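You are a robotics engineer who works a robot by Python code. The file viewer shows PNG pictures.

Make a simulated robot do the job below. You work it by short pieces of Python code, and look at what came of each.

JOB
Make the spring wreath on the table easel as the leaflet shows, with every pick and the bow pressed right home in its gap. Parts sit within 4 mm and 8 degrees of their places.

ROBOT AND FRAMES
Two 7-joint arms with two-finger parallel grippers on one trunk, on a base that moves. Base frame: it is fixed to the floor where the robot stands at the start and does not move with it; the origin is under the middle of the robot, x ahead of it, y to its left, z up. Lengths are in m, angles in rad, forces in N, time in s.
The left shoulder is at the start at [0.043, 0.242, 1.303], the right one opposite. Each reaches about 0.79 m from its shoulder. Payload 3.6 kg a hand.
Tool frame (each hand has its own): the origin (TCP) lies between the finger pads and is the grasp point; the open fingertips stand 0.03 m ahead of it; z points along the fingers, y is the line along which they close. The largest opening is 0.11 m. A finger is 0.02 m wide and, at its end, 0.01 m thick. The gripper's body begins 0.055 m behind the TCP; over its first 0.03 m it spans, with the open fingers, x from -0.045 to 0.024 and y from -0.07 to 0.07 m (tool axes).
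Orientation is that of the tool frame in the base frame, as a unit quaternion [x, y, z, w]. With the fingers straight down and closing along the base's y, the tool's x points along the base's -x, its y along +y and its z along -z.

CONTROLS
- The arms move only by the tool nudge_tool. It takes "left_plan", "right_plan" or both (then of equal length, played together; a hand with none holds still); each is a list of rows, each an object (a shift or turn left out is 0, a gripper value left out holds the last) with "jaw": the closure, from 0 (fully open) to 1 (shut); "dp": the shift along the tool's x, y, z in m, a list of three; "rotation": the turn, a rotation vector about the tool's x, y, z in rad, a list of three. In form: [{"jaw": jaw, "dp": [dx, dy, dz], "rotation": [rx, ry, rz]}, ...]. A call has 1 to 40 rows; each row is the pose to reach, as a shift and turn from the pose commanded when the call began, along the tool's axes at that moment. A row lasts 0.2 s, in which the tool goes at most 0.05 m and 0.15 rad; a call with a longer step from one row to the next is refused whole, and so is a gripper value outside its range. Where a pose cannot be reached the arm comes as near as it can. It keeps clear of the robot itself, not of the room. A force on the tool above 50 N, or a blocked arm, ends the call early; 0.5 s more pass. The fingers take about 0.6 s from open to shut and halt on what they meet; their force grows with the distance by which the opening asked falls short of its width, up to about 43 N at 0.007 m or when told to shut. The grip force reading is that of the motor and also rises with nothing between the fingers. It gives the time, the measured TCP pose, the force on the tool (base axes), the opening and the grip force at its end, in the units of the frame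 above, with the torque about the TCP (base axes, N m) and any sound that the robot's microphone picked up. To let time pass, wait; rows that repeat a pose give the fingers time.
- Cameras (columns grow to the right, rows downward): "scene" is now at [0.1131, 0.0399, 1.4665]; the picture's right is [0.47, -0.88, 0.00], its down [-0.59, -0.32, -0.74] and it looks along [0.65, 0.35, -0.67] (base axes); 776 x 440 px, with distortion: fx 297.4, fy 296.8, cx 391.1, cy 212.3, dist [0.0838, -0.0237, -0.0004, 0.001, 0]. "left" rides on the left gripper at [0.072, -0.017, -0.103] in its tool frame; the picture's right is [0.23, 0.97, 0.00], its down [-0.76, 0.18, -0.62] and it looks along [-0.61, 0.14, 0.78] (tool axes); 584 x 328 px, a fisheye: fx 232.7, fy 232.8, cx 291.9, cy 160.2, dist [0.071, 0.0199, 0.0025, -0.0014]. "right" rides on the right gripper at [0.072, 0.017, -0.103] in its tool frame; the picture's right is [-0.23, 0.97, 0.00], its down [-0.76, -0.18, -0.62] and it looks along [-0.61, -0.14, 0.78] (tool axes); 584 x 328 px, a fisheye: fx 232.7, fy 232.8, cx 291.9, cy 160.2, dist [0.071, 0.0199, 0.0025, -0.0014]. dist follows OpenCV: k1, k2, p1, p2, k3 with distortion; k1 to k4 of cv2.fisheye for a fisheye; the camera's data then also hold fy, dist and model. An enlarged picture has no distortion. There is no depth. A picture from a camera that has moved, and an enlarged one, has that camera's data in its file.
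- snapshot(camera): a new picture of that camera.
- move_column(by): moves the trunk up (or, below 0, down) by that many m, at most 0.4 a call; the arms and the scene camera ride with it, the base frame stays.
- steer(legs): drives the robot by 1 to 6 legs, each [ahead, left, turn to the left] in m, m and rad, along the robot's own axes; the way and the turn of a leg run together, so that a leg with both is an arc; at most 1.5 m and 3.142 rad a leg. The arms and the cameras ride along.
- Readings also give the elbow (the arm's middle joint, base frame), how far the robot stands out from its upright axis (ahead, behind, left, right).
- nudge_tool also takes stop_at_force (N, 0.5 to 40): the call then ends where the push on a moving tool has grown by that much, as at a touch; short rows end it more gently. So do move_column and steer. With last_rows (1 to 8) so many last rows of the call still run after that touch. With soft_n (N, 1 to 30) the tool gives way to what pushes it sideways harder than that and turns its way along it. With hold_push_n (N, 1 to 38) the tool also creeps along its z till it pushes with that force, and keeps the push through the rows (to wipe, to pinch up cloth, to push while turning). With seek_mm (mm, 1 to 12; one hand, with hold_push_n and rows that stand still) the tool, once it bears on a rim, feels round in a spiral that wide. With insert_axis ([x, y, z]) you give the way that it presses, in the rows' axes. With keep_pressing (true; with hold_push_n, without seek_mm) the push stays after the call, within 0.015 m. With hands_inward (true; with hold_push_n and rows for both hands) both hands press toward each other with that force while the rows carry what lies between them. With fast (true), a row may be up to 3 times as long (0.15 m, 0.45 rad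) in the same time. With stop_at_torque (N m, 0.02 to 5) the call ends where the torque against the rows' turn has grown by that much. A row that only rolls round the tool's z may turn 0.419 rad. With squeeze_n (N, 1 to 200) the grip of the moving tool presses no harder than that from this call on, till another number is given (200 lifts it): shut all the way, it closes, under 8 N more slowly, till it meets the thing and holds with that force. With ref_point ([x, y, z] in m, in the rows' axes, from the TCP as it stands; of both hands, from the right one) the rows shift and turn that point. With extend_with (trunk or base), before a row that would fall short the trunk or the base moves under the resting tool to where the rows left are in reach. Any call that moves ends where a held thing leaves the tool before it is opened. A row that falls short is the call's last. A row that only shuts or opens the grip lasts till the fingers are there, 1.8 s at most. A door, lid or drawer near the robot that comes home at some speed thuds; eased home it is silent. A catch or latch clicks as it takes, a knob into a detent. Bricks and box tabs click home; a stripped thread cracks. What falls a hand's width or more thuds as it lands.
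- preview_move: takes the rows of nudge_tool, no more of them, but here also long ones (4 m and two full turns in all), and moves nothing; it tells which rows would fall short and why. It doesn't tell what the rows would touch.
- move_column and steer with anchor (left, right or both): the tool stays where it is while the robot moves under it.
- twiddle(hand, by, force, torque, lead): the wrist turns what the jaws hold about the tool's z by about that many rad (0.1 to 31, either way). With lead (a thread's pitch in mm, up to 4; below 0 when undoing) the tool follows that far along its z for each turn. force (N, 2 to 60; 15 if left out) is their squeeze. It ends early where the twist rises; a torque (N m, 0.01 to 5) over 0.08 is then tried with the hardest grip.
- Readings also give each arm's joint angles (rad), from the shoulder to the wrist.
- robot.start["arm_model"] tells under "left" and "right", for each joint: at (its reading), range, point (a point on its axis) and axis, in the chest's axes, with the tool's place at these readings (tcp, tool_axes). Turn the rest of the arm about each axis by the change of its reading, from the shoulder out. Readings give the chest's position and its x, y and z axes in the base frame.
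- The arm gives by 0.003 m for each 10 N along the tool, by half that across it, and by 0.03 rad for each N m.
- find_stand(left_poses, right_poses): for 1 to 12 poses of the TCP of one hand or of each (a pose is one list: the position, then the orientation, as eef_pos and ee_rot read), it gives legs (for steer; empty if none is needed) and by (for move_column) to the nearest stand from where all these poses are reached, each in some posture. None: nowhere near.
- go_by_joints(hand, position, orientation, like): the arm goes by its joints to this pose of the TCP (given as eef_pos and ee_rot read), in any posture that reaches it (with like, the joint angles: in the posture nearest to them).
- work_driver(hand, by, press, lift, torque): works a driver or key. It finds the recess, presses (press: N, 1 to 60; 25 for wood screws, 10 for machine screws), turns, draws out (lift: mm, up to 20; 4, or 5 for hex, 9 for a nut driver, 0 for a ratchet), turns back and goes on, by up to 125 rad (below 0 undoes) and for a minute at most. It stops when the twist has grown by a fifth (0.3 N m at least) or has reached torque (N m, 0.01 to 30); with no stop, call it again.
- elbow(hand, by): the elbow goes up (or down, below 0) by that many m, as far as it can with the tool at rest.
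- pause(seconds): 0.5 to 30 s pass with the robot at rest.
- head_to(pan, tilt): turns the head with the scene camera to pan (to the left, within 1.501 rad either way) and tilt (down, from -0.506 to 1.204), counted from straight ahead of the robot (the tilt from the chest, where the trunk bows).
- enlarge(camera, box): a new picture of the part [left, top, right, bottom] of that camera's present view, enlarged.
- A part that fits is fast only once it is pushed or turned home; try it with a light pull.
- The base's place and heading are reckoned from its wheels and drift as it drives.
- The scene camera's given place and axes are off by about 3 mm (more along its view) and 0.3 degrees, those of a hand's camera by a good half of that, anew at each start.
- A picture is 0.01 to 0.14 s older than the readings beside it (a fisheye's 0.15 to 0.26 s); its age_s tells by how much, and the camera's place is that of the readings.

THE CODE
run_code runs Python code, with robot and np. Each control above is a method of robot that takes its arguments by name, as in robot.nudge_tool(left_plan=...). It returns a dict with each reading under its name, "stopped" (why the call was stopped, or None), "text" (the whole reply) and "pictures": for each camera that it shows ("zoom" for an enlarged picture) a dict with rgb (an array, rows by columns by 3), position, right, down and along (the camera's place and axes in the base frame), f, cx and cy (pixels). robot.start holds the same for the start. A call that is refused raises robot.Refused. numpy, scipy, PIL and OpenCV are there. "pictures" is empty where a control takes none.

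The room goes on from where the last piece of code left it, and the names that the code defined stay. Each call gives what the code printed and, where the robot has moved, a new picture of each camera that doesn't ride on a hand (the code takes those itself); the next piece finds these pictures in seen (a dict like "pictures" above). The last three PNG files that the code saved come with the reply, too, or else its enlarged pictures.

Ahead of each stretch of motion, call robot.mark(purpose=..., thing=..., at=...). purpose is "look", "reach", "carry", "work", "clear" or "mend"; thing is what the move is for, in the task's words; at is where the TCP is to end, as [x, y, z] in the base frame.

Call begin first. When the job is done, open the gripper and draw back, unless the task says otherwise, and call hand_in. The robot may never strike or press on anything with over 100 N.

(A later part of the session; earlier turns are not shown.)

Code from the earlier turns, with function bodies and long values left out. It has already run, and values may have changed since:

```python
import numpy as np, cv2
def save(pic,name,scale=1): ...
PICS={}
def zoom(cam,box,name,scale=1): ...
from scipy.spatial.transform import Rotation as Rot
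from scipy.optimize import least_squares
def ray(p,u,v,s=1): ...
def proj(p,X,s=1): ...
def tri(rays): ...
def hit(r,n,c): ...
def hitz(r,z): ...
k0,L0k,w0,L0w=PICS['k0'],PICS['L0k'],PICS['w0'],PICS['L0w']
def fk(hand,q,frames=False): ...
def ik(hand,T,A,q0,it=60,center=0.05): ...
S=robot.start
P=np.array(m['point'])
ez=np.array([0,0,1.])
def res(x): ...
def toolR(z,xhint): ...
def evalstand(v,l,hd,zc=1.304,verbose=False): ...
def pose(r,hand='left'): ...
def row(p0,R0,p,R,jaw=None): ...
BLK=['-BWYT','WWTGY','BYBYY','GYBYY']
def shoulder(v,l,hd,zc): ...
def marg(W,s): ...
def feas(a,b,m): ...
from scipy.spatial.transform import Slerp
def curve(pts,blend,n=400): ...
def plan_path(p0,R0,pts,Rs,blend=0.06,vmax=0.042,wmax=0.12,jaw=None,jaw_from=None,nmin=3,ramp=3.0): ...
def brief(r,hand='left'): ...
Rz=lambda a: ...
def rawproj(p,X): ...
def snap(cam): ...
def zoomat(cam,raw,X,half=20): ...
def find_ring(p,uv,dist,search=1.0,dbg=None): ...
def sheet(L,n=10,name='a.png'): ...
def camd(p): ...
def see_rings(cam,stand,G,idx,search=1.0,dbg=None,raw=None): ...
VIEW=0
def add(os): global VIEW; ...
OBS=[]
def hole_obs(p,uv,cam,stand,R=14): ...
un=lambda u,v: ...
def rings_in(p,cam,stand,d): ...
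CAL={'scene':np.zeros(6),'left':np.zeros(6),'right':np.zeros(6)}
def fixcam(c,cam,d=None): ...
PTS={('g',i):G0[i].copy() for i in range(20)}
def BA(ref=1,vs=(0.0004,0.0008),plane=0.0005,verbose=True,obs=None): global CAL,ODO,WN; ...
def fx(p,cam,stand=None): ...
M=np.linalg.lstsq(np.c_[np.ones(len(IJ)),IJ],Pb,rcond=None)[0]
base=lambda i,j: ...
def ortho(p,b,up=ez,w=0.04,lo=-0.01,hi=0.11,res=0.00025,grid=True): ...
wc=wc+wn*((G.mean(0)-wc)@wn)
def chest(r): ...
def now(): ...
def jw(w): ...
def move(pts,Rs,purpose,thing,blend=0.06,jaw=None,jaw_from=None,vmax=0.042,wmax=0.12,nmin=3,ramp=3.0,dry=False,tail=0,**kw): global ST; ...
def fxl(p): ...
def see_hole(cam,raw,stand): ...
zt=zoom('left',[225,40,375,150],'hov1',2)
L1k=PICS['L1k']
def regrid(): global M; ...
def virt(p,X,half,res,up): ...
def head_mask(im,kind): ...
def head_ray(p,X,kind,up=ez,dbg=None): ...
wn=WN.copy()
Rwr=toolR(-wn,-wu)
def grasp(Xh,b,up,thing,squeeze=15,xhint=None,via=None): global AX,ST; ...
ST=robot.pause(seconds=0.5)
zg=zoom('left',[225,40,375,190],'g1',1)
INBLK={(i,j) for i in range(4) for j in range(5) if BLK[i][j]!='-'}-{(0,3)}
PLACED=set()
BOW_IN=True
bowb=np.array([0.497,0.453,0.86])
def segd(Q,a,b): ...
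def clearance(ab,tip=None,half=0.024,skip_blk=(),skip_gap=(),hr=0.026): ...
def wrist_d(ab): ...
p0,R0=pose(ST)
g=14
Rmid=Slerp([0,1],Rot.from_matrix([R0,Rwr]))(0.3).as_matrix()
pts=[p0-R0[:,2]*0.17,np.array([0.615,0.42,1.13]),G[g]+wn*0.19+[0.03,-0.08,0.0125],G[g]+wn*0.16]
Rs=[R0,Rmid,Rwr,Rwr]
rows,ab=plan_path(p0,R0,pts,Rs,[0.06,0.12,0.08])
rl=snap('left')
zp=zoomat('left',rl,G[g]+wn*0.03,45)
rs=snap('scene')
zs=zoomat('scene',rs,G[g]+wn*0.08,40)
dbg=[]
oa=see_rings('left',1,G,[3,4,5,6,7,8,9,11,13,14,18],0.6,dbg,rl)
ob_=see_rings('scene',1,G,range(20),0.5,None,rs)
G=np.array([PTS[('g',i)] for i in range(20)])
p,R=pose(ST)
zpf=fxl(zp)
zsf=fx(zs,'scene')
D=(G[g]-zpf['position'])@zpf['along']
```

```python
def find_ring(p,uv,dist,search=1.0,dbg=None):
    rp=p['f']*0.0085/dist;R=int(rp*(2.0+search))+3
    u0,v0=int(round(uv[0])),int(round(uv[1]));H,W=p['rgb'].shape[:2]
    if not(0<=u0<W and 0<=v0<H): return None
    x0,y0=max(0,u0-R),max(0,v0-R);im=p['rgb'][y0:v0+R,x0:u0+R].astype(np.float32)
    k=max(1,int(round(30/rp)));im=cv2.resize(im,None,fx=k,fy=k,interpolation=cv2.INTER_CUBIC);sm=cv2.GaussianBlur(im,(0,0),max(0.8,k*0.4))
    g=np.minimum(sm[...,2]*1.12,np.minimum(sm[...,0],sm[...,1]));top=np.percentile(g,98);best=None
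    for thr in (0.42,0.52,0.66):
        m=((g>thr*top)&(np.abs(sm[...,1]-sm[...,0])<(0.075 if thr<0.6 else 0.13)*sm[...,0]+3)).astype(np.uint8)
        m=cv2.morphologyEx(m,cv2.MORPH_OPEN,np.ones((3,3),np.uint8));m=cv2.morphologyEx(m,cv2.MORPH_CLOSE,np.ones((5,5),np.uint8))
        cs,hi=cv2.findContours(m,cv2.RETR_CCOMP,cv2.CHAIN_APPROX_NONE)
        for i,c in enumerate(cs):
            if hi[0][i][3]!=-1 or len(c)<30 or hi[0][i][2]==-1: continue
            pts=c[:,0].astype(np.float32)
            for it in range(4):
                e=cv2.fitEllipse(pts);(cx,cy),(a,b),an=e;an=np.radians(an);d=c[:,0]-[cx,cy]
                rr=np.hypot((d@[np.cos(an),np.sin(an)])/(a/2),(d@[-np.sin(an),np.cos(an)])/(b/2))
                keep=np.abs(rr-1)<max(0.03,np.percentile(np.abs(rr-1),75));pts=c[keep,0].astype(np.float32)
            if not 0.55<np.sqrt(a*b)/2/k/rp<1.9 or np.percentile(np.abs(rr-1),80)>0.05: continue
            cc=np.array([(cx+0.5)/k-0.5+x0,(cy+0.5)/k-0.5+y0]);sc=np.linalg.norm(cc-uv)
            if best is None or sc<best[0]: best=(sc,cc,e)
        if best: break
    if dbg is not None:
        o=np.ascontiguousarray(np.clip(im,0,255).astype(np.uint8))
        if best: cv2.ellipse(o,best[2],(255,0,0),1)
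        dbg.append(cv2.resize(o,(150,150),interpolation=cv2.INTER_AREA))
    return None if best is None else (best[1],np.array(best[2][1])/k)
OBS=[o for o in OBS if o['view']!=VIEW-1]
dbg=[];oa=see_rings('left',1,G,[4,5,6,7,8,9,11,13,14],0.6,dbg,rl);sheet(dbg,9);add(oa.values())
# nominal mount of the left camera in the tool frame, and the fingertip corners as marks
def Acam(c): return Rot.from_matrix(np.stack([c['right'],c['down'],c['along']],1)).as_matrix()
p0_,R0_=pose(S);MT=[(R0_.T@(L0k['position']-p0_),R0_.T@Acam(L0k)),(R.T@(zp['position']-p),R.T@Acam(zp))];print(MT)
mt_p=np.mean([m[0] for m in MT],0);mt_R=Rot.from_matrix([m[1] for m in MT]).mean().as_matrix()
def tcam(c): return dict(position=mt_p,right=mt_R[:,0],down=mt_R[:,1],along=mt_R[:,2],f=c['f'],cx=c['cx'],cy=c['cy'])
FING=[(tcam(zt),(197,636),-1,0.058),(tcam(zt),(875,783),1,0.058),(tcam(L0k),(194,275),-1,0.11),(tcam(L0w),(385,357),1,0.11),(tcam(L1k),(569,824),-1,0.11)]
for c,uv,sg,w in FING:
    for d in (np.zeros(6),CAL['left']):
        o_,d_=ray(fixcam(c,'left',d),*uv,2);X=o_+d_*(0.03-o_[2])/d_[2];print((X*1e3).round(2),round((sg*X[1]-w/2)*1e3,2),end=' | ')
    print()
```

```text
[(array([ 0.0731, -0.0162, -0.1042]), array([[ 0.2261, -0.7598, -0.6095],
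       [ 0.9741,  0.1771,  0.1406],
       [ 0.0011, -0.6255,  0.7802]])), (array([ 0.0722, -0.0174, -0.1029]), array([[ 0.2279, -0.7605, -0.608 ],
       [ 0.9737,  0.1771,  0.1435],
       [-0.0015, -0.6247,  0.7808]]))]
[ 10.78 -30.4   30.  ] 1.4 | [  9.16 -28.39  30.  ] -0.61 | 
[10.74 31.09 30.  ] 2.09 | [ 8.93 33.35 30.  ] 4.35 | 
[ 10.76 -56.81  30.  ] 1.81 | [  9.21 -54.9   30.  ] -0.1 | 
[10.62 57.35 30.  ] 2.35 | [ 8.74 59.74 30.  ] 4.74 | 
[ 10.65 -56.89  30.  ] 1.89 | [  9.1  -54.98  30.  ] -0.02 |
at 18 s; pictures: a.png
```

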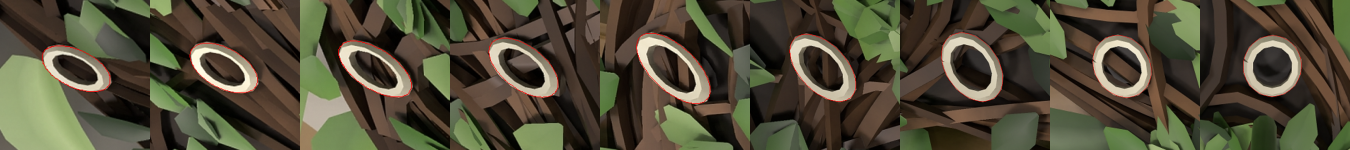

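```python
mt_p,mt_R=np.array([0.0721,-0.0172,-0.103]),MT[1][1]
FING=[(tcam(zt),(197,636),-1,0.058),(tcam(zt),(875,783),1,0.058),(tcam(L0k),(194,275),-1,0.11),(tcam(L0w),(385,357),1,0.11),(tcam(L1k),(569,824),-1,0.11)]
def BA(ref=1,vs=(0.0004,0.0008),plane=0.0003,verbose=True,obs=None):
    global CAL,ODO,WN,VERR
    obs=obs or OBS
    keys=sorted({o['key'] for o in obs});ki={k:i for i,k in enumerate(keys)};cams=['scene','left','right']
    stands=sorted({o['stand'] for o in obs}-{ref});views=sorted({o['view'] for o in obs});vi={v:i for i,v in enumerate(views)}
    A=Rot.from_matrix(np.array([np.stack([o['c']['right'],o['c']['down'],o['c']['along']],1) for o in obs])).as_matrix()
    Pc=np.array([o['c']['position'] for o in obs]);N=np.array([[(o['uv'][0]-o['c']['cx'])/o['c']['f'],(o['uv'][1]-o['c']['cy'])/o['c']['f'],1] for o in obs]);N/=np.linalg.norm(N,axis=1)[:,None]
    B1=np.cross(N,[0,1,0]);B1/=np.linalg.norm(B1,axis=1)[:,None];B2=np.cross(N,B1)
    ci=np.array([cams.index(o['cam']) for o in obs]);si=np.array([stands.index(o['stand']) if o['stand']!=ref else len(stands) for o in obs]);pi=np.array([ki[o['key']] for o in obs]);wi=np.array([vi[o['view']] for o in obs]);sg=np.array([o['sig'] for o in obs])
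    gi=[ki[k] for k in keys if k[0]=='g'];nk,ns,nv=len(keys),len(stands),len(views)
    pri=np.array([[.003,.003,.005,.005,.005,.005],[.0018,.0018,.003,.003,.003,.003],[.0018,.0018,.003,.003,.003,.003]])
    FD=np.array([mt_R.T@ray(c,*uv,2)[1] for c,uv,_,_ in FING]);FS=np.array([f_[2] for f_ in FING]);FW=np.array([f_[3] for f_ in FING])
    def split(x):
        a=np.split(x,np.cumsum([3*nk,18,3*ns,6*nv]));return a[0].reshape(-1,3),a[1].reshape(3,6),a[2].reshape(-1,3),a[3].reshape(-1,6),a[4]
    def f(x):
        X,C,O,V,pl=split(x);O_=np.vstack([O,np.zeros(3)])[si];Y=X[pi]-[0.25,0.07,0]
        Y=Rot.from_rotvec(np.c_[0*O_[:,:2],O_[:,2]]).apply(Y)+[0.25,0.07,0]+np.c_[O_[:,:2],0*O_[:,2]]
        d=C[ci]+V[wi];Yc=np.einsum('nij,ni->nj',A,Y-Pc)-d[:,:3];Yc=Rot.from_rotvec(d[:,3:]).inv().apply(Yc)
        n=np.array([pl[0],pl[1],1]);n/=np.linalg.norm(n)
        F=np.c_[0*FS+0.0097+pl[3],FS*(FW/2+0.0015+pl[4]),0*FS+0.03+pl[5]];F=Rot.from_rotvec(C[1,3:]).inv().apply((F-mt_p)@mt_R-C[1,:3])
        return np.r_[(Yc*B1).sum(1)/sg,(Yc*B2).sum(1)/sg,(C/pri).ravel(),(O/[.005,.005,.01]).ravel(),(V/np.repeat(vs,3)).ravel(),np.cross(F,FD).ravel()/0.0003,pl[3:]/[.0007,.002,.001],((X[gi]-wc)@n-pl[2])/plane]
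    x0=np.r_[np.array([PTS[k] for k in keys]).ravel(),np.array([CAL[c] for c in cams]).ravel(),np.zeros(3*ns+6*nv),wn[0]/wn[2],wn[1]/wn[2],0,0,0,0]
    s=least_squares(f,x0,loss='soft_l1',f_scale=2.5,x_scale=0.001);X,C,O,V,pl=split(s.x)
    for k in keys: PTS[k]=X[ki[k]]
    CAL={c:C[i] for i,c in enumerate(cams)};ODO=dict(zip(stands,O));WN=np.array([pl[0],pl[1],1]);WN/=np.linalg.norm(WN);VERR=dict(zip(views,V))
    cov=np.linalg.inv(s.jac.T@s.jac);sd=split(np.sqrt(np.diag(cov)))
    if verbose:
        r_=s.fun[:2*len(obs)]*np.r_[sg,sg];print('rms mm',(r_.std()*1e3).round(2),'max',(np.abs(r_).max()*1e3).round(2))
        for i,c in enumerate(cams[:2]): print(c,(C[i]*1e3).round(1),(sd[1][i]*1e3).round(1))
        print('odo',(O*1e3).round(1),'tilt',np.degrees(np.arccos(WN[2])).round(2),'az',np.arctan2(-WN[1],-WN[0]).round(4),'fing',(pl[3:]*1e3).round(1));print('view mm/mrad',(V*1e3).std(0).round(2),'pt sd',(sd[0].mean(0)*1e3).round(1))
    return s
s=BA();G=np.array([PTS[('g',i)] for i in range(20)]);print(PTS[('hole',0)],G[[4,14]])
print({k:(v*1e3).round(1) for k,v in VERR.items()})
zpf=fxl(zp);zsf=fx(zs,'scene')
for nm,a,b in (('tip shoulder',(574,712),(884,514)),('collar low',(571,862),(768,441))):
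    X,e=tri([ray(zpf,*a,2),ray(zsf,*b,2)]);print(nm,R.T@(X-p)*1e3,e*1e3)
print('gap in tool',R.T@(G[g]-p)*1e3, R.T@(hit(ray(zpf,599.5,526,2),WN,G[g])-p)*1e3, R.T@(hit(ray(zsf,1062,634,2),WN,G[g])-p)*1e3)
for nm,b in (('very tip',(904,525)),('shoulder',(884,514)),('collar end',(781,449)),('collar top',(715,408))):
    o_,d_=ray(zsf,*b,2);ot,dt=R.T@(o_-p),R.T@d_;print(nm,(ot+dt*(0.001-ot[1])/dt[1])*1e3)
```

```text
rms mm 0.1 max 0.76
scene [ 0.7  1.7 -9.1  3.9  0.7 -1.8] [1.1 1.2 1.4 1.6 1.7 1.3]
left [ 0.1  0.6  1.  -2.3 -2.4  1.4] [0.3 0.7 1.2 1.6 1.3 1.1]
odo [[1.3 0.1 2. ]] tilt 24.01 az 0.1598 fing [-0.2 -0.  -0.5]
view mm/mrad [0.34 0.19 0.28 0.49 0.36 0.26] pt sd [1.2 0.7 1.2]
[0.5204 0.3879 0.857 ] [[0.7654 0.5728 1.0201]
 [0.5314 0.8544 0.9373]]
{1: array([ 0.2, -0. , -0.1,  0.1,  0.3,  0.2]), 2: array([ 0.2, -0. , -0. , -0. ,  0.4, -0. ]), 3: array([-0.1,  0. , -0. , -0.1, -0.1,  0. ]), 4: array([-0.1, -0. ,  0.2,  0. , -0.1, -0.1]), 5: array([ 0.8,  0.4,  0.5, -1.3,  0.1,  0.3]), 6: array([-0.3, -0.3,  0.1,  0.5,  0.2,  0.4]), 8: array([-0.1,  0.1, -0.1, -0. , -0.1, -0.1]), 9: array([-0.3,  0.1, -0.6,  0.4, -0.9, -0.5])}
tip shoulder [ -0.0035   1.9835 107.5672] [0.4861 0.4861]
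collar low [ 1.0268  1.221  74.1685] [0.5171 0.5171]
gap in tool [ -0.8681   4.7639 166.5781] [ -1.1419   5.3981 166.577 ] [ -0.696    4.1236 166.5795]
very tip [ -0.8238   1.     112.2621]
shoulder [ -0.3609   1.     106.5728]
collar end [ 0.4525  1.     77.2613]
collar top [ 1.0566  1.     59.6244]
at 18 s; pictures: none, as the robot has not moved
```

```python
wn=WN.copy();wu=ez-wn*wn[2];wu/=np.linalg.norm(wu);Rwr=toolR(-wn,-wu)
def align_R(R,axis_t):
    a=R@(axis_t/np.linalg.norm(axis_t));v=np.cross(a,-wn);return Rot.from_rotvec(v/np.linalg.norm(v)*np.arcsin(np.linalg.norm(v))).as_matrix()@R
tip_t=np.array([-0.0001,0.0021,0.1125]);ax_t=tip_t-np.array([0.0013,0,0.0135])
gap=p+R@np.array([-0.0011,0.0052,0.1666])
Ri=align_R(R,ax_t);pp=gap+wn*0.007-Ri@tip_t
r=move([pp],[Ri],'carry','yellow tulip',vmax=0.02)
rl=snap('left');zp=zoomat('left',rl,G[g]+wn*0.012,25);save(zp,'a.png',1)
rs=snap('scene');zs=zoomat('scene',rs,G[g]+wn*0.03,25);save(zs,'c.png',2)
p,R=pose(ST)
for nm,c in(('l',fxl(zp)),('s',fx(zs,'scene'))): print(nm,proj(c,p+R@(tip_t-[0,0,0.005]),1 if nm=='l' else 2),proj(c,G[g],1 if nm=='l' else 2))
```

```text
t 19.5 stop None pos [0.485, 0.8505, 1.0451] F [0.7, -0.6, -0.6] T [0.01, -0.01, 0.02] w 0.0475 g 12.1 q [2.159, 1.918, -2.07, 1.049, 2.098, -1.396, -0.319]
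   off mm [ 0.2  2.9 -2. ] mrad [0.8 0.4 1.8] 5 rows
l [339.3596 290.1108] [306.365 248.296]
s [892.9945 516.2032] [953.7945 555.4557]
at 19 s; pictures: scene, a.png, c.png
```

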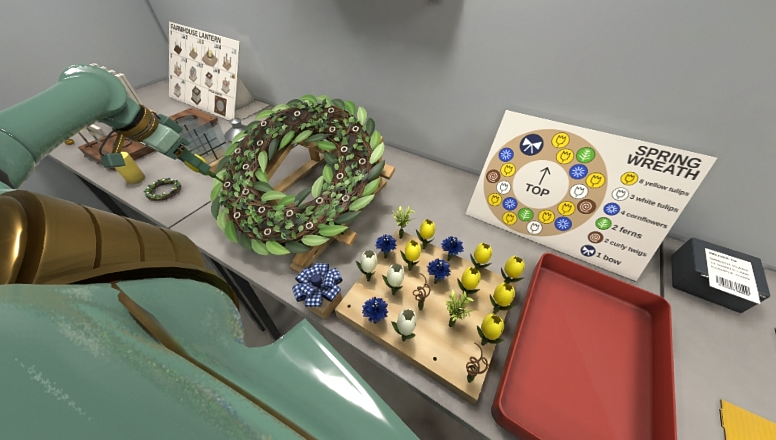

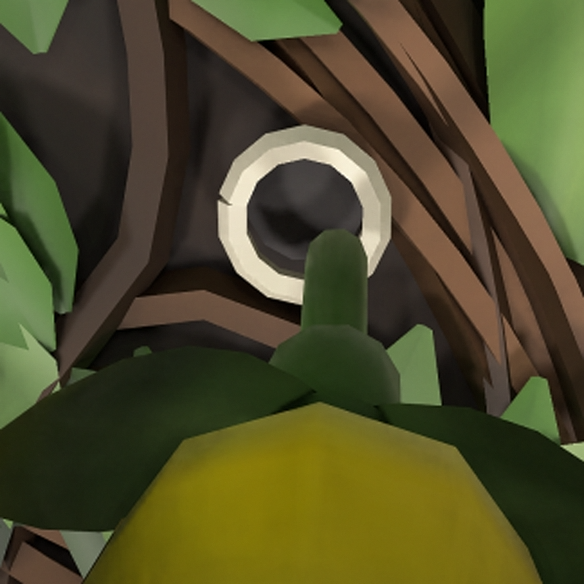

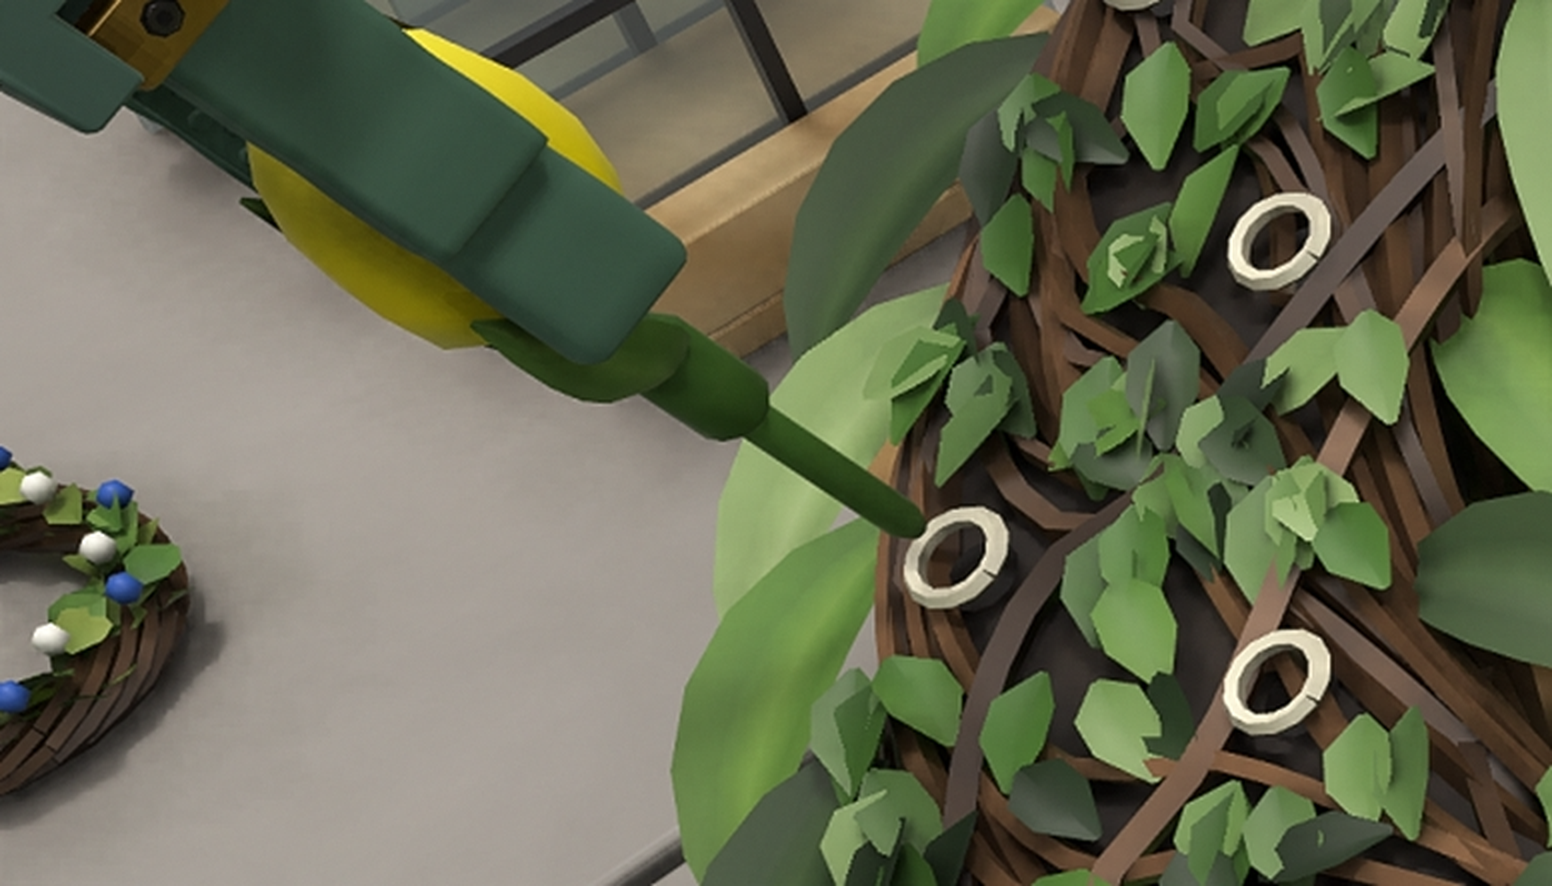

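```python
print({k:v for k,v in zp.items() if k!='rgb'},zp['rgb'].shape)
print('cam in tool',R.T@(zp['position']-p),Rot.from_matrix((R@mt_R).T@Acam(zp)).as_rotvec())
rl=snap('left');print({k:v for k,v in rl.items() if k!='rgb'})
L=[]
for h in (25,35,45):
    z=zoomat('left',rl,G[g]+wn*0.012,h);c=fxl(z);im=np.ascontiguousarray(z['rgb'].astype(np.uint8))
    for X in (G[g],p+R@(tip_t-[0,0,0.005])): cv2.drawMarker(im,tuple(int(round(a)) for a in proj(c,X)),(255,0,0),0,14)
    L.append(im);print(h,z['f'],z['cx'],z['cy'],z['position'],z['age_s'])
sheet(L,3)
```

```text
{'position': array([0.38  , 0.8178, 1.1112]), 'right': array([-0.3551,  0.9283, -0.1095]), 'down': array([0.4199, 0.2631, 0.8686]), 'along': array([ 0.8352,  0.2625, -0.4833]), 'f': 2178.6, 'cx': 310.8, 'cy': 1034.3, 'age_s': 0.24} (584, 584, 3)
cam in tool [ 0.0741 -0.0173 -0.1033] [ 0.0029 -0.0036 -0.0003]
{'position': array([0.38  , 0.8178, 1.1112]), 'right': array([-0.3551,  0.9283, -0.1095]), 'down': array([0.4199, 0.2631, 0.8686]), 'along': array([ 0.8352,  0.2625, -0.4833]), 'f': 232.7, 'cx': 291.9, 'cy': 160.2, 'fy': 232.8, 'dist': array([ 0.071 ,  0.0199,  0.0025, -0.0014]), 'model': 'fisheye', 'age_s': 0.24}
25 2178.6 310.8 1034.3 [0.38   0.8178 1.1112] 0.24
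35 1753.3 307.5 896.3 [0.38   0.8178 1.1112] 0.24
45 1352.3 304.3 765.7 [0.38   0.8178 1.1112] 0.24
at 19 s; pictures: a.png
```

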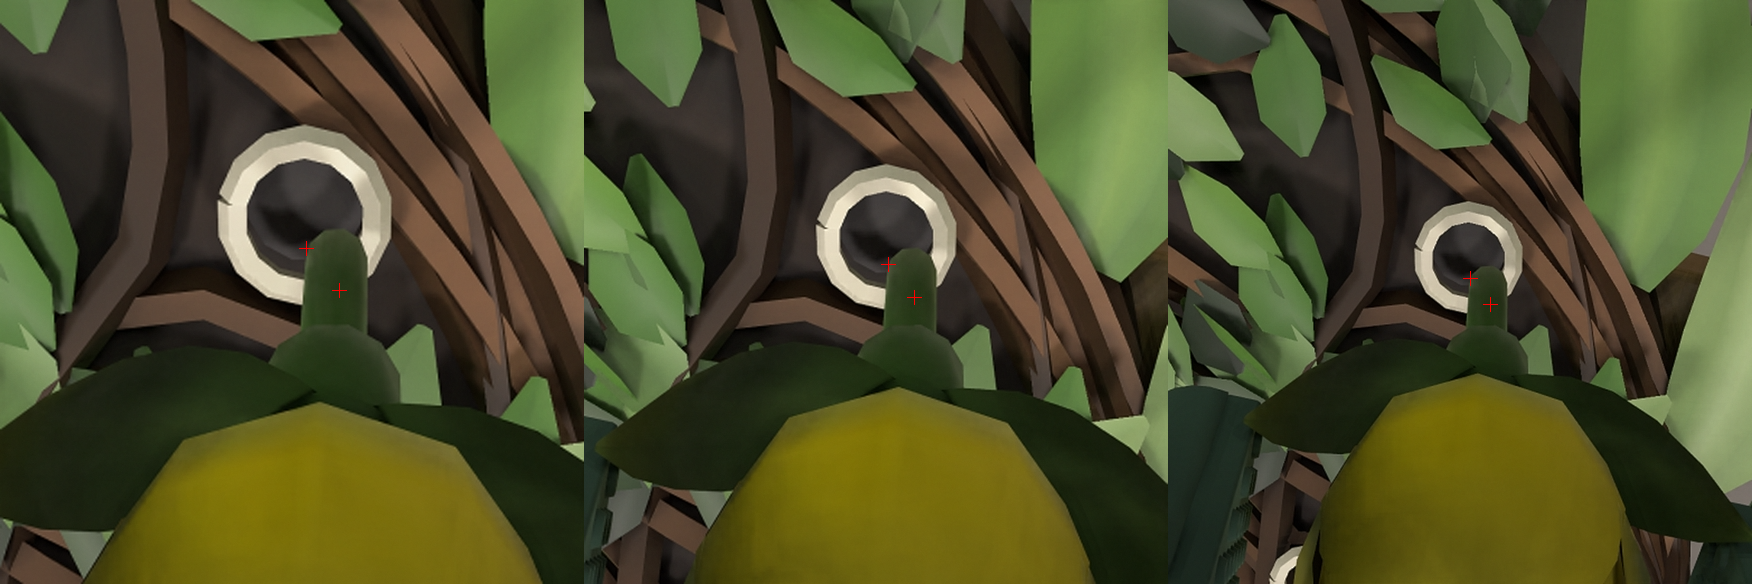

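```python
def mism(c,pos,quat):
    R_=Rot.from_quat(quat).as_matrix();print(((R_.T@(c['position']-pos)-mt_p)*1e3).round(1),(Rot.from_matrix(R_.T@Acam(c)@mt_R.T).as_rotvec()*1e3).round(1))
mism(S['pictures'].get('left',L0k),S['left_eef_pos'],S['left_ee_rot'])
mism(L1k,[0.5908,0.4031,1.2695],[0.006,1,0,0]);mism(zt,[0.5492,0.1904,1.0217],[-0.082,0.997,0.001,0.001]);mism(zg,[0.5615,0.187,0.9402],[-0.082,0.996,0.002,-0.038])
mism(zp,ST['left_eef_pos'],ST['left_ee_rot']);print(ST['left_eef_pos'],ST['left_ee_rot'],ST['chest position'])
ST=robot.pause(seconds=0.5);brief(ST);print(ST['left_ee_rot'],ST['chest position']);rl=snap('left');mism(rl,ST['left_eef_pos'],ST['left_ee_rot']);print(rl['position'])
p,R=pose(ST);z=zoomat('left',rl,G[g]+wn*0.012,25);c=fxl(z);im=np.ascontiguousarray(z['rgb'].astype(np.uint8))
for X in (G[g],p+R@(tip_t-[0,0,0.005])): cv2.drawMarker(im,tuple(int(round(a)) for a in proj(c,X)),(255,0,0),0,14)
sheet([im],1)
```

```text
[ 1.   1.  -1.2] [ 2.3 -1.6  1.9]
[ 0.4 -1.8 -0.8] [1.8 2.5 0.2]
[ 0.1 -0.1 -1.9] [3.5 1.  1. ]
[ 1.5 -0.5 -1.1] [3.1 1.6 3.2]
[ 2.  -0.1 -0.3] [3.6 2.2 2. ]
[0.485, 0.8505, 1.0451] [-0.078, 0.976, 0.006, 0.201] [0.2712, 0.0706, 1.3029]
t 20.0 stop None pos [0.4849, 0.8504, 1.0451] F [0.0, 0.1, 0.5] T [0.02, 0.04, 0.03] w 0.0475 g 12.0 q [2.157, 1.92, -2.068, 1.051, 2.096, -1.396, -0.318]
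[-0.078, 0.976, 0.006, 0.201] [0.2712, 0.0706, 1.3029]
[ 1.9 -0.3 -0.3] [3.1 2.5 1.9]
[0.38   0.8176 1.1112]
at 20 s; pictures: scene, a.png
```

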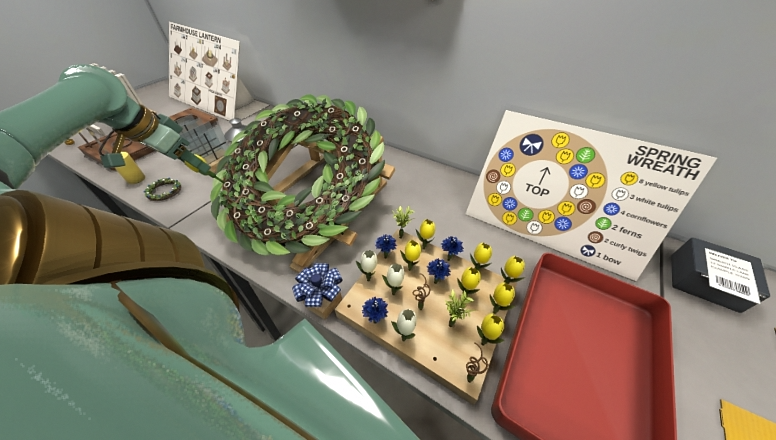

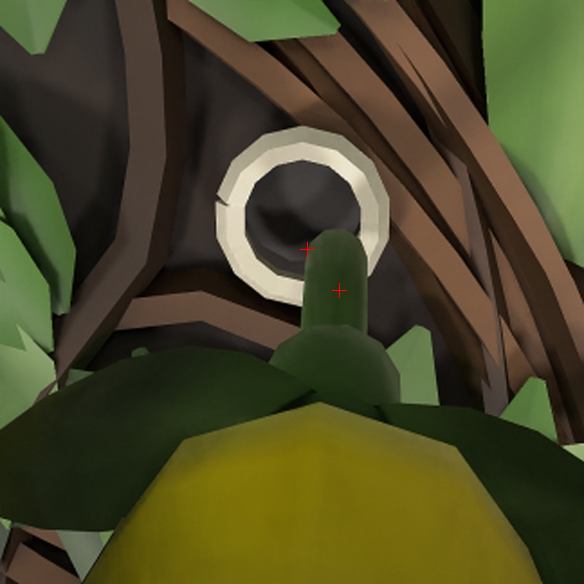

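```python
def cam_from_tool(c,pos,Rt):
    A=Rt@mt_R;o=dict(c);o.update(position=np.array(pos)+Rt@mt_p,right=A[:,0],down=A[:,1],along=A[:,2]);return o
dbg=[];oa=see_rings('left',1,G,[5,6,7,8,9,11,13,15],0.8,dbg,rl);print(list(oa))
add(list(oa.values())+[(('g',14),'left',1,camd(z),np.array([303.3,216.0]))]);sheet(dbg,8)
print(sorted({(o['view'],o['cam']) for o in OBS}))
p9=pp-0*ez
TP={2:(S['left_eef_pos'],S['left_ee_rot']),5:([0.5908,0.4031,1.2695],[0.006,1,0,0]),6:([0.5492,0.1904,1.0217],[-0.082,0.997,0.001,0.001]),VIEW:(ST['left_eef_pos'],ST['left_ee_rot'])}
TP={k:(np.array(a),Rot.from_quat(b).as_matrix()) for k,(a,b) in TP.items()}
c9=[o for o in OBS if o['view']==9][0]['c'];R9=Acam(c9)@mt_R.T;TP[9]=(np.array([0.4639,0.8392,1.0889]),R9)
s=BA(vs=(0.001,0.002));print(s.cost,{k:(v*1e3).round(1) for k,v in VERR.items()})
OB2=[dict(o,c=cam_from_tool(o['c'],*TP[o['view']])) if o['cam']=='left' else o for o in OBS]
s=BA(vs=(0.001,0.002),obs=OB2);print(s.cost,{k:(v*1e3).round(1) for k,v in VERR.items()})
```

```text
[5, 7, 8, 9, 11, 13]
[(1, 'scene'), (2, 'left'), (3, 'right'), (4, 'scene'), (5, 'left'), (6, 'left'), (8, 'scene'), (9, 'left'), (10, 'left')]
rms mm 0.08 max 0.65
scene [ 1.   1.5 -7.7  2.1 -1.  -2.4] [1.3 1.4 1.7 2.1 2.1 1.9]
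left [-0.1  0.3  2.  -0.  -0.6  0.3] [0.3 0.8 1.3 2.  1.6 1.5]
odo [[0.9 0.4 1.9]] tilt 23.92 az 0.1623 fing [-0.1 -0.2 -0. ]
view mm/mrad [0.5  0.43 0.74 0.94 0.84 0.55] pt sd [1.4 0.9 1.5]
16.143372452098546 {1: array([ 0.2, -0.1, -0.3,  0.2,  0.3,  0.2]), 2: array([ 0.4,  0.1, -0. , -0.2, -0. , -0. ]), 3: array([-0.2,  0.1,  0. , -0.3, -0.5, -0.5]), 4: array([ 0. ,  0.1,  0.3,  0.1, -0.4, -0.2]), 5: array([ 1.2,  0.1,  0.8, -1.4, -0.3, -0.3]), 6: array([-0.5, -0.4,  0.1,  0.9,  1.4,  1.2]), 8: array([-0.1,  0.2, -0.3,  0. , -0.1, -0.3]), 9: array([-0.4, -0.5, -1.8,  1.9, -1.9, -0.8]), 10: array([-0.2,  1.1,  0.9, -1.2,  0.6,  0.4])}
rms mm 0.08 max 0.66
scene [ 0.9  1.7 -6.9  3.  -1.4 -1.8] [1.3 1.4 1.7 2.1 2.1 1.9]
left [ 0.   0.6  1.6  0.5 -1.6  0.9] [0.3 0.8 1.3 2.  1.6 1.5]
odo [[ 0.7 -0.4  2.3]] tilt 23.94 az 0.165 fing [-0.  -0.1 -0.2]
view mm/mrad [0.29 0.19 0.37 0.57 0.37 0.6 ] pt sd [1.3 0.9 1.5]
11.634586593156392 {1: array([ 0.4,  0.1, -0.5, -0. ,  0.2,  0.2]), 2: array([ 0.7,  0.4, -0.1, -1.1, -0.1,  0. ]), 3: array([-0.1,  0. ,  0.1, -0.3, -0.4, -0.4]), 4: array([-0.1, -0. ,  0.4,  0.3, -0.4, -0.2]), 5: array([ 0.1, -0.2,  0.4, -0.2, -0.3, -0.6]), 6: array([-0.1,  0.2,  0.3,  0.5,  0.6,  0.8]), 8: array([-0.2,  0.1, -0.2,  0.2, -0.1, -0.3]), 9: array([-0.3, -0.2, -0.7,  1. , -0.8, -0.5]), 10: array([-0.1,  0.1,  0.2, -0.2, -0.2,  1.3])}
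at 20 s; pictures: a.png
```

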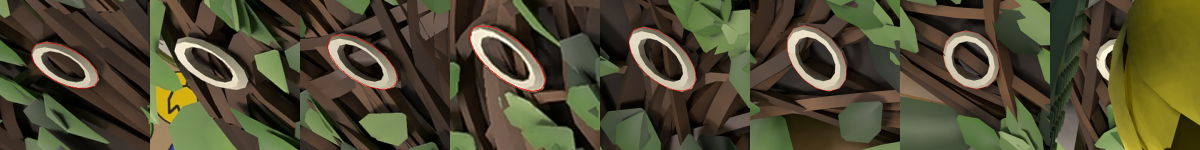

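```python
OBS=OB2;G=np.array([PTS[('g',i)] for i in range(20)]);wn=WN.copy();wu=ez-wn*wn[2];wu/=np.linalg.norm(wu);Rwr=toolR(-wn,-wu);regrid();evb=M[1]/np.linalg.norm(M[1])
def lc(c): return cam_from_tool(c,*pose(ST))
def fxl(c): return fixcam(lc(c),'left')
def tool_hit(c,uv,zt_,s_=1):
    p,R=pose(ST);o_,d_=ray(c,*uv,s_);ot,dt=R.T@(o_-p),R.T@d_;return ot+dt*(zt_-ot[2])/dt[2]
p,R=pose(ST);c=fxl(z);gap=hit(ray(c,303.3,216),wn,G[g]);print('gap',R.T@(gap-p)*1e3,(gap-G[g])*1e3)
rs=snap('scene');zs=zoomat('scene',rs,G[g]+wn*0.03,25);zsf=fx(zs,'scene')
X,e=tri([ray(c,336,259),ray(zsf,895,512,2)]);print('shoulder',R.T@(X-p)*1e3,e*1e3)
tip_t=tool_hit(c,(336,259),0.1065);print(tip_t*1e3);tip_t[2]=0.1115
def insert(gap,tip_t,Ri,depth,thing,force,first=0.004,step=0.005,**kw):
    global ST
    p0,R0=pose(ST);h0_=(p0+R0@tip_t-gap)@wn
    hs=[min(first,h0_-0.001)] if h0_>0.001 else []
    hs+=list(np.linspace(hs[0] if hs else h0_,-depth,int(np.ceil(((hs[0] if hs else h0_)+depth)/step))+1)[1:])
    rows=[row(p0,R0,gap+wn*h-Ri@tip_t,Ri) for h in hs]
    robot.mark(purpose='work',thing=thing,at=(gap-wn*depth-Ri@tip_t).tolist())
    ST=robot.nudge_tool(left_plan=rows,stop_at_force=force,**kw);report(gap,tip_t);return ST
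def report(gap,tip_t):
    p,R=pose(ST);d=Rwr.T@(p+R@tip_t-gap)*1e3
    print('t',ST['t'],'stop',ST['stopped'],'| tip xy',d[:2].round(1),'depth',d[2].round(1),'F(wreath axes)',(Rwr.T@np.array(ST.get('left_mean force',ST['left_ft_force']))).round(1),'T',(Rwr.T@np.array(ST['left_torque'])).round(2),'w',ST['left_gripper_width'],'g',ST['left_grip_force'],[ (k,ST[k]) for k in ST if 'sound' in k or 'heard' in k])
report(gap,tip_t)
r=insert(gap,tip_t,R,0.036,'yellow tulip',4.0);print(r['text'])
rl=snap('left');zp=zoomat('left',rl,G[g]+wn*0.012,35);save(zp,'a.png',1)
rs=snap('scene');zs=zoomat('scene',rs,G[g]+wn*0.03,25);save(zs,'c.png',1)
```

```text
[[ 0.5202  0.3891  0.8562]
 [ 0.0744  0.0123 -0.    ]
 [ 0.0111 -0.0673 -0.    ]] [0.0754 0.0682] 0.16352408813309105
gap [  0.9944  -1.2191 117.1365] [-0.2668 -0.1197 -0.1256]
shoulder [  0.4833   2.1195 107.3531] [0.3629 0.3629]
[  1.1447   1.9699 106.5   ]
t 20.0 stop None | tip xy [0.1 3.3] depth -5.6 F(wreath axes) [ 0.  -0.4  0.2] T [-0.04  0.04 -0.02] w 0.0475 g 12.0 []
t 22.0 stop stopped in row 8 (left hand): the force on the tool changed by as much as was asked; the commanded pose now lies on the row's line, as far along as the tool got | tip xy [-0.1 -0.2] depth 20.6 F(wreath axes) [ 1.  -0.6  1.2] T [ 0.06  0.01 -0.01] w 0.047 g 12.8 []
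t: 22.0
left_eef_pos: [0.4961, 0.8488, 1.0213]
left_ee_rot: [-0.076, 0.977, 0.006, 0.201]
left_ft_force: [-0.3, -0.7, -1.5]
left_torque: [-0.06, 0.0, -0.01]
left_gripper_width: 0.047
left_grip_force: 12.8
left_joint angles: [2.199, 1.885, -2.215, 1.007, 2.131, -1.292, -0.379]
left_elbow: [0.2448, 0.6165, 1.2449]
right_eef_pos: [0.5409, -0.35, 1.1226]
right_ee_rot: [0.441, 0.897, 0.0, -0.001]
right_ft_force: [0.0, 0.1, 0.4]
right_torque: [-0.01, -0.02, 0.01]
right_gripper_width: 0.1099
right_grip_force: 0.0
right_joint angles: [1.943, 1.663, -1.824, 2.258, -2.215, 1.997, -2.304]
right_elbow: [0.2849, -0.4827, 1.2967]
left joints allow a turn about the tool's z of: [2.618, -3.491]
trunk travel left (down, up): [-0.417, 0.346]
robot x, y, heading: [0.2501, 0.0738, -0.016]
stands out: [0.36, 0.308, 0.837, 0.621]
chest position: [0.2715, 0.0707, 1.3028]
chest axes: [[0.9979, -0.0131, -0.0637], [0.0131, 0.9999, -0.0002], [0.0637, -0.0007, 0.998]]
head pan, tilt: [0.719, 0.799]
stopped in row 8 (left hand): the force on the tool changed by as much as was asked; the commanded pose now lies on the row's line, as far along as the tool got
at 22 s; pictures: scene, a.png, c.png
```

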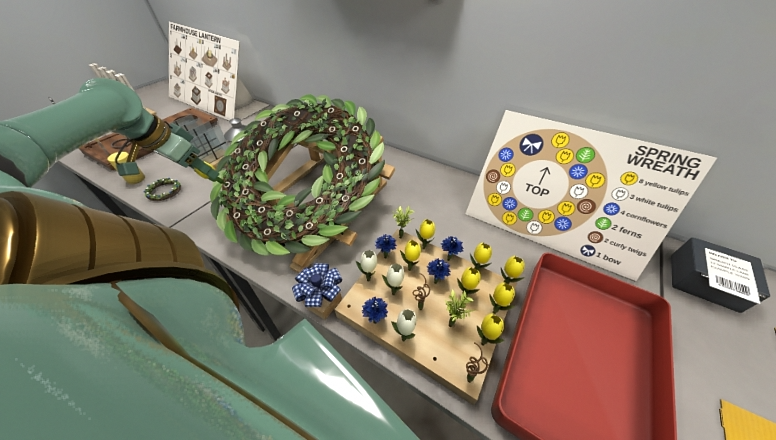

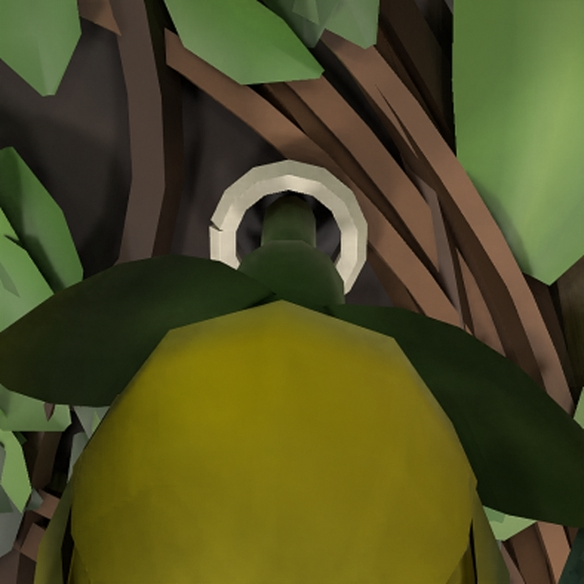

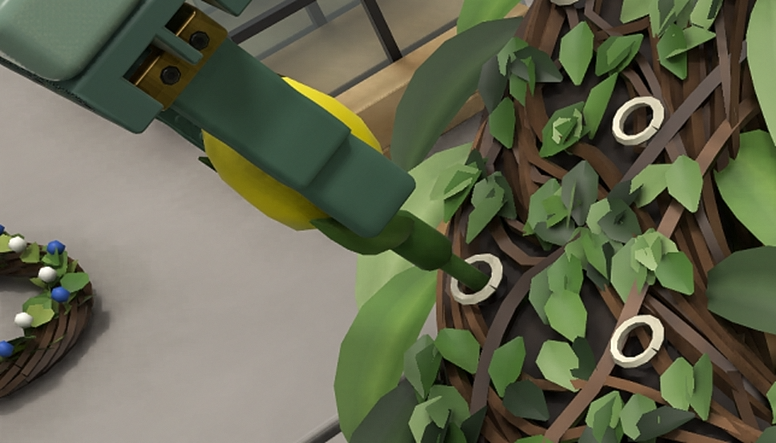

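```python
p,R=pose(ST)
r=insert(gap,tip_t,R,0.040,'yellow tulip',14.0,step=0.002,squeeze_n=30)
print([l for l in r['text'].split('\n') if not l.startswith(('right','left_joint','left_elbow','chest','trunk','robot','stands','head'))])
rl=snap('left');zp=zoomat('left',rl,G[g]+wn*0.012,35);save(zp,'a.png',1)
rs=snap('scene');zs=zoomat('scene',rs,G[g]+wn*0.03,25);save(zs,'c.png',1)
```

```text
t 24.4 stop None | tip xy [-1.   0.8] depth 34.1 F(wreath axes) [ 0.2 -0.8 -8.2] T [0.13 0.05 0.01] w 0.0466 g 27.9 [('heard', 'snap')]
['t: 24.4', 'left_eef_pos: [0.5022, 0.8508, 1.0093]', 'left_ee_rot: [-0.077, 0.977, 0.006, 0.201]', 'left_ft_force: [-3.3, -1.4, 7.4]', 'left_torque: [-0.12, 0.03, -0.06]', 'left_gripper_width: 0.0466', 'left_grip_force: 27.9', "left joints allow a turn about the tool's z of: [2.618, -3.665]", 'heard: snap']
at 24 s; pictures: scene, a.png, c.png
```

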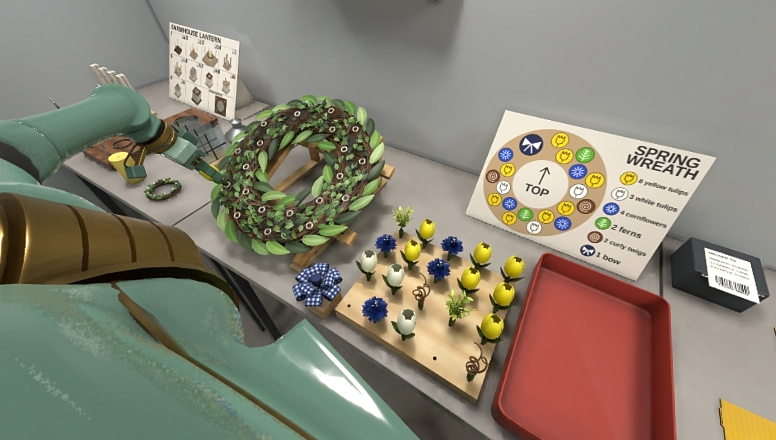

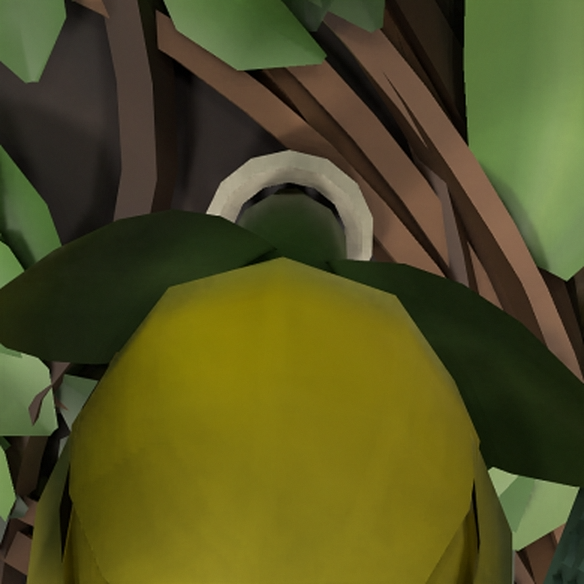

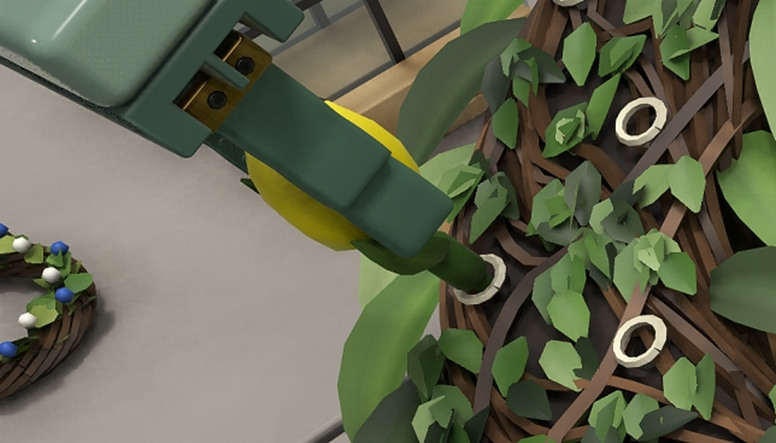

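```python
def along(ds,thing,purpose='work',**kw):
    global ST
    p0,R0=pose(ST);rows=[row(p0,R0,p0-wn*d,R0) for d in ds]
    robot.mark(purpose=purpose,thing=thing,at=(p0-wn*ds[-1]).tolist());ST=robot.nudge_tool(left_plan=rows,**kw);return ST
along([0.0015,0.003,0.003,0.003],'yellow tulip');report(gap,tip_t)
z1=zoomat('left',rl,G[g]+wn*0.012,35)
along([-0.003,-0.006,-0.0085,-0.0085,-0.0085],'yellow tulip');report(gap,tip_t)
z2=zoomat('left',rl,G[g]+wn*0.012,35);sheet([z1['rgb'],z2['rgb']],2)
```

```text
t 25.3 stop None | tip xy [-1.4 -1. ] depth 36.2 F(wreath axes) [  0.2  -0.4 -10.9] T [ 0.08  0.13 -0.  ] w 0.0454 g 22.9 []
t 26.4 stop None | tip xy [-1.8 -0.6] depth 33.1 F(wreath axes) [-3.6  0.6  4. ] T [-0.07 -0.2  -0.01] w 0.0341 g 23.5 []
at 26 s; pictures: scene, a.png
```

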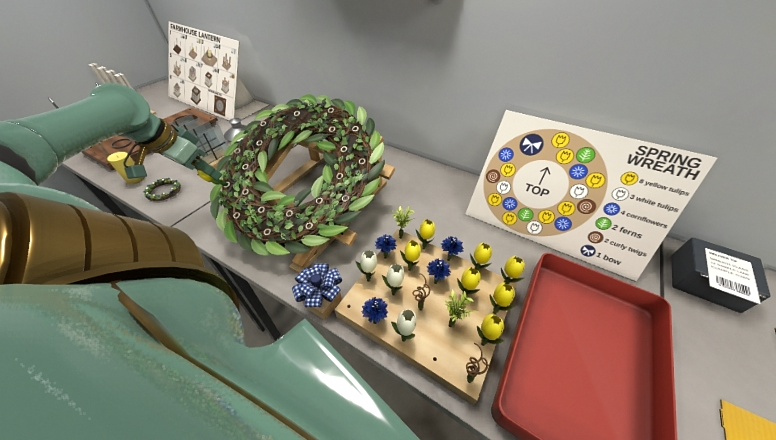

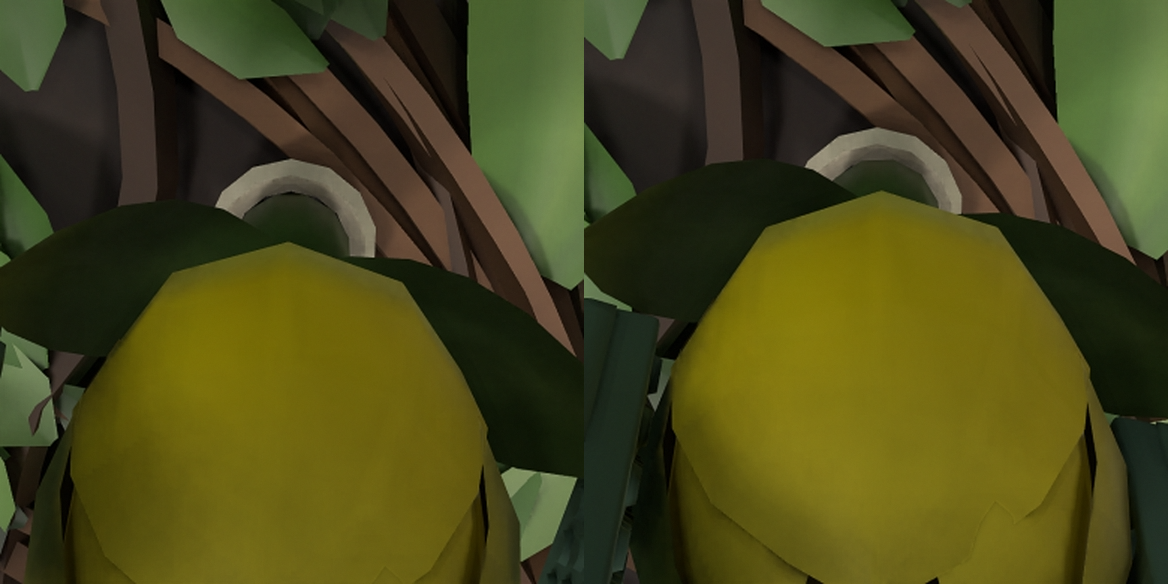

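```python
rs=snap('scene');L=[]
def marks(q,b,col=(255,0,0)):
    im=q['rgb']
    for z_ in np.arange(0,0.101,0.02): cv2.circle(im,tuple(int(round(a)) for a in proj(q,b+ez*z_)),2,col,-1)
    return im
VQ={}
for ij in ((1,3),(0,4)):
    b=base(*ij);X=b+ez*0.06
    zz=fx(zoomat('scene',rs,X,36),'scene')
    c5=fixcam(cam_from_tool(L1k,*TP[5]),'left');c6=fixcam(cam_from_tool(zt,*TP[6]),'left')
    VQ[ij]=[virt(p_,X,0.05,0.0002,ez) for p_ in (fx(PICS['k1_1'],'scene',0),zz,c5)]
    L+=[marks(q,b) for q in VQ[ij]]
sheet(L,3)
```

```text
at 26 s; pictures: a.png
```

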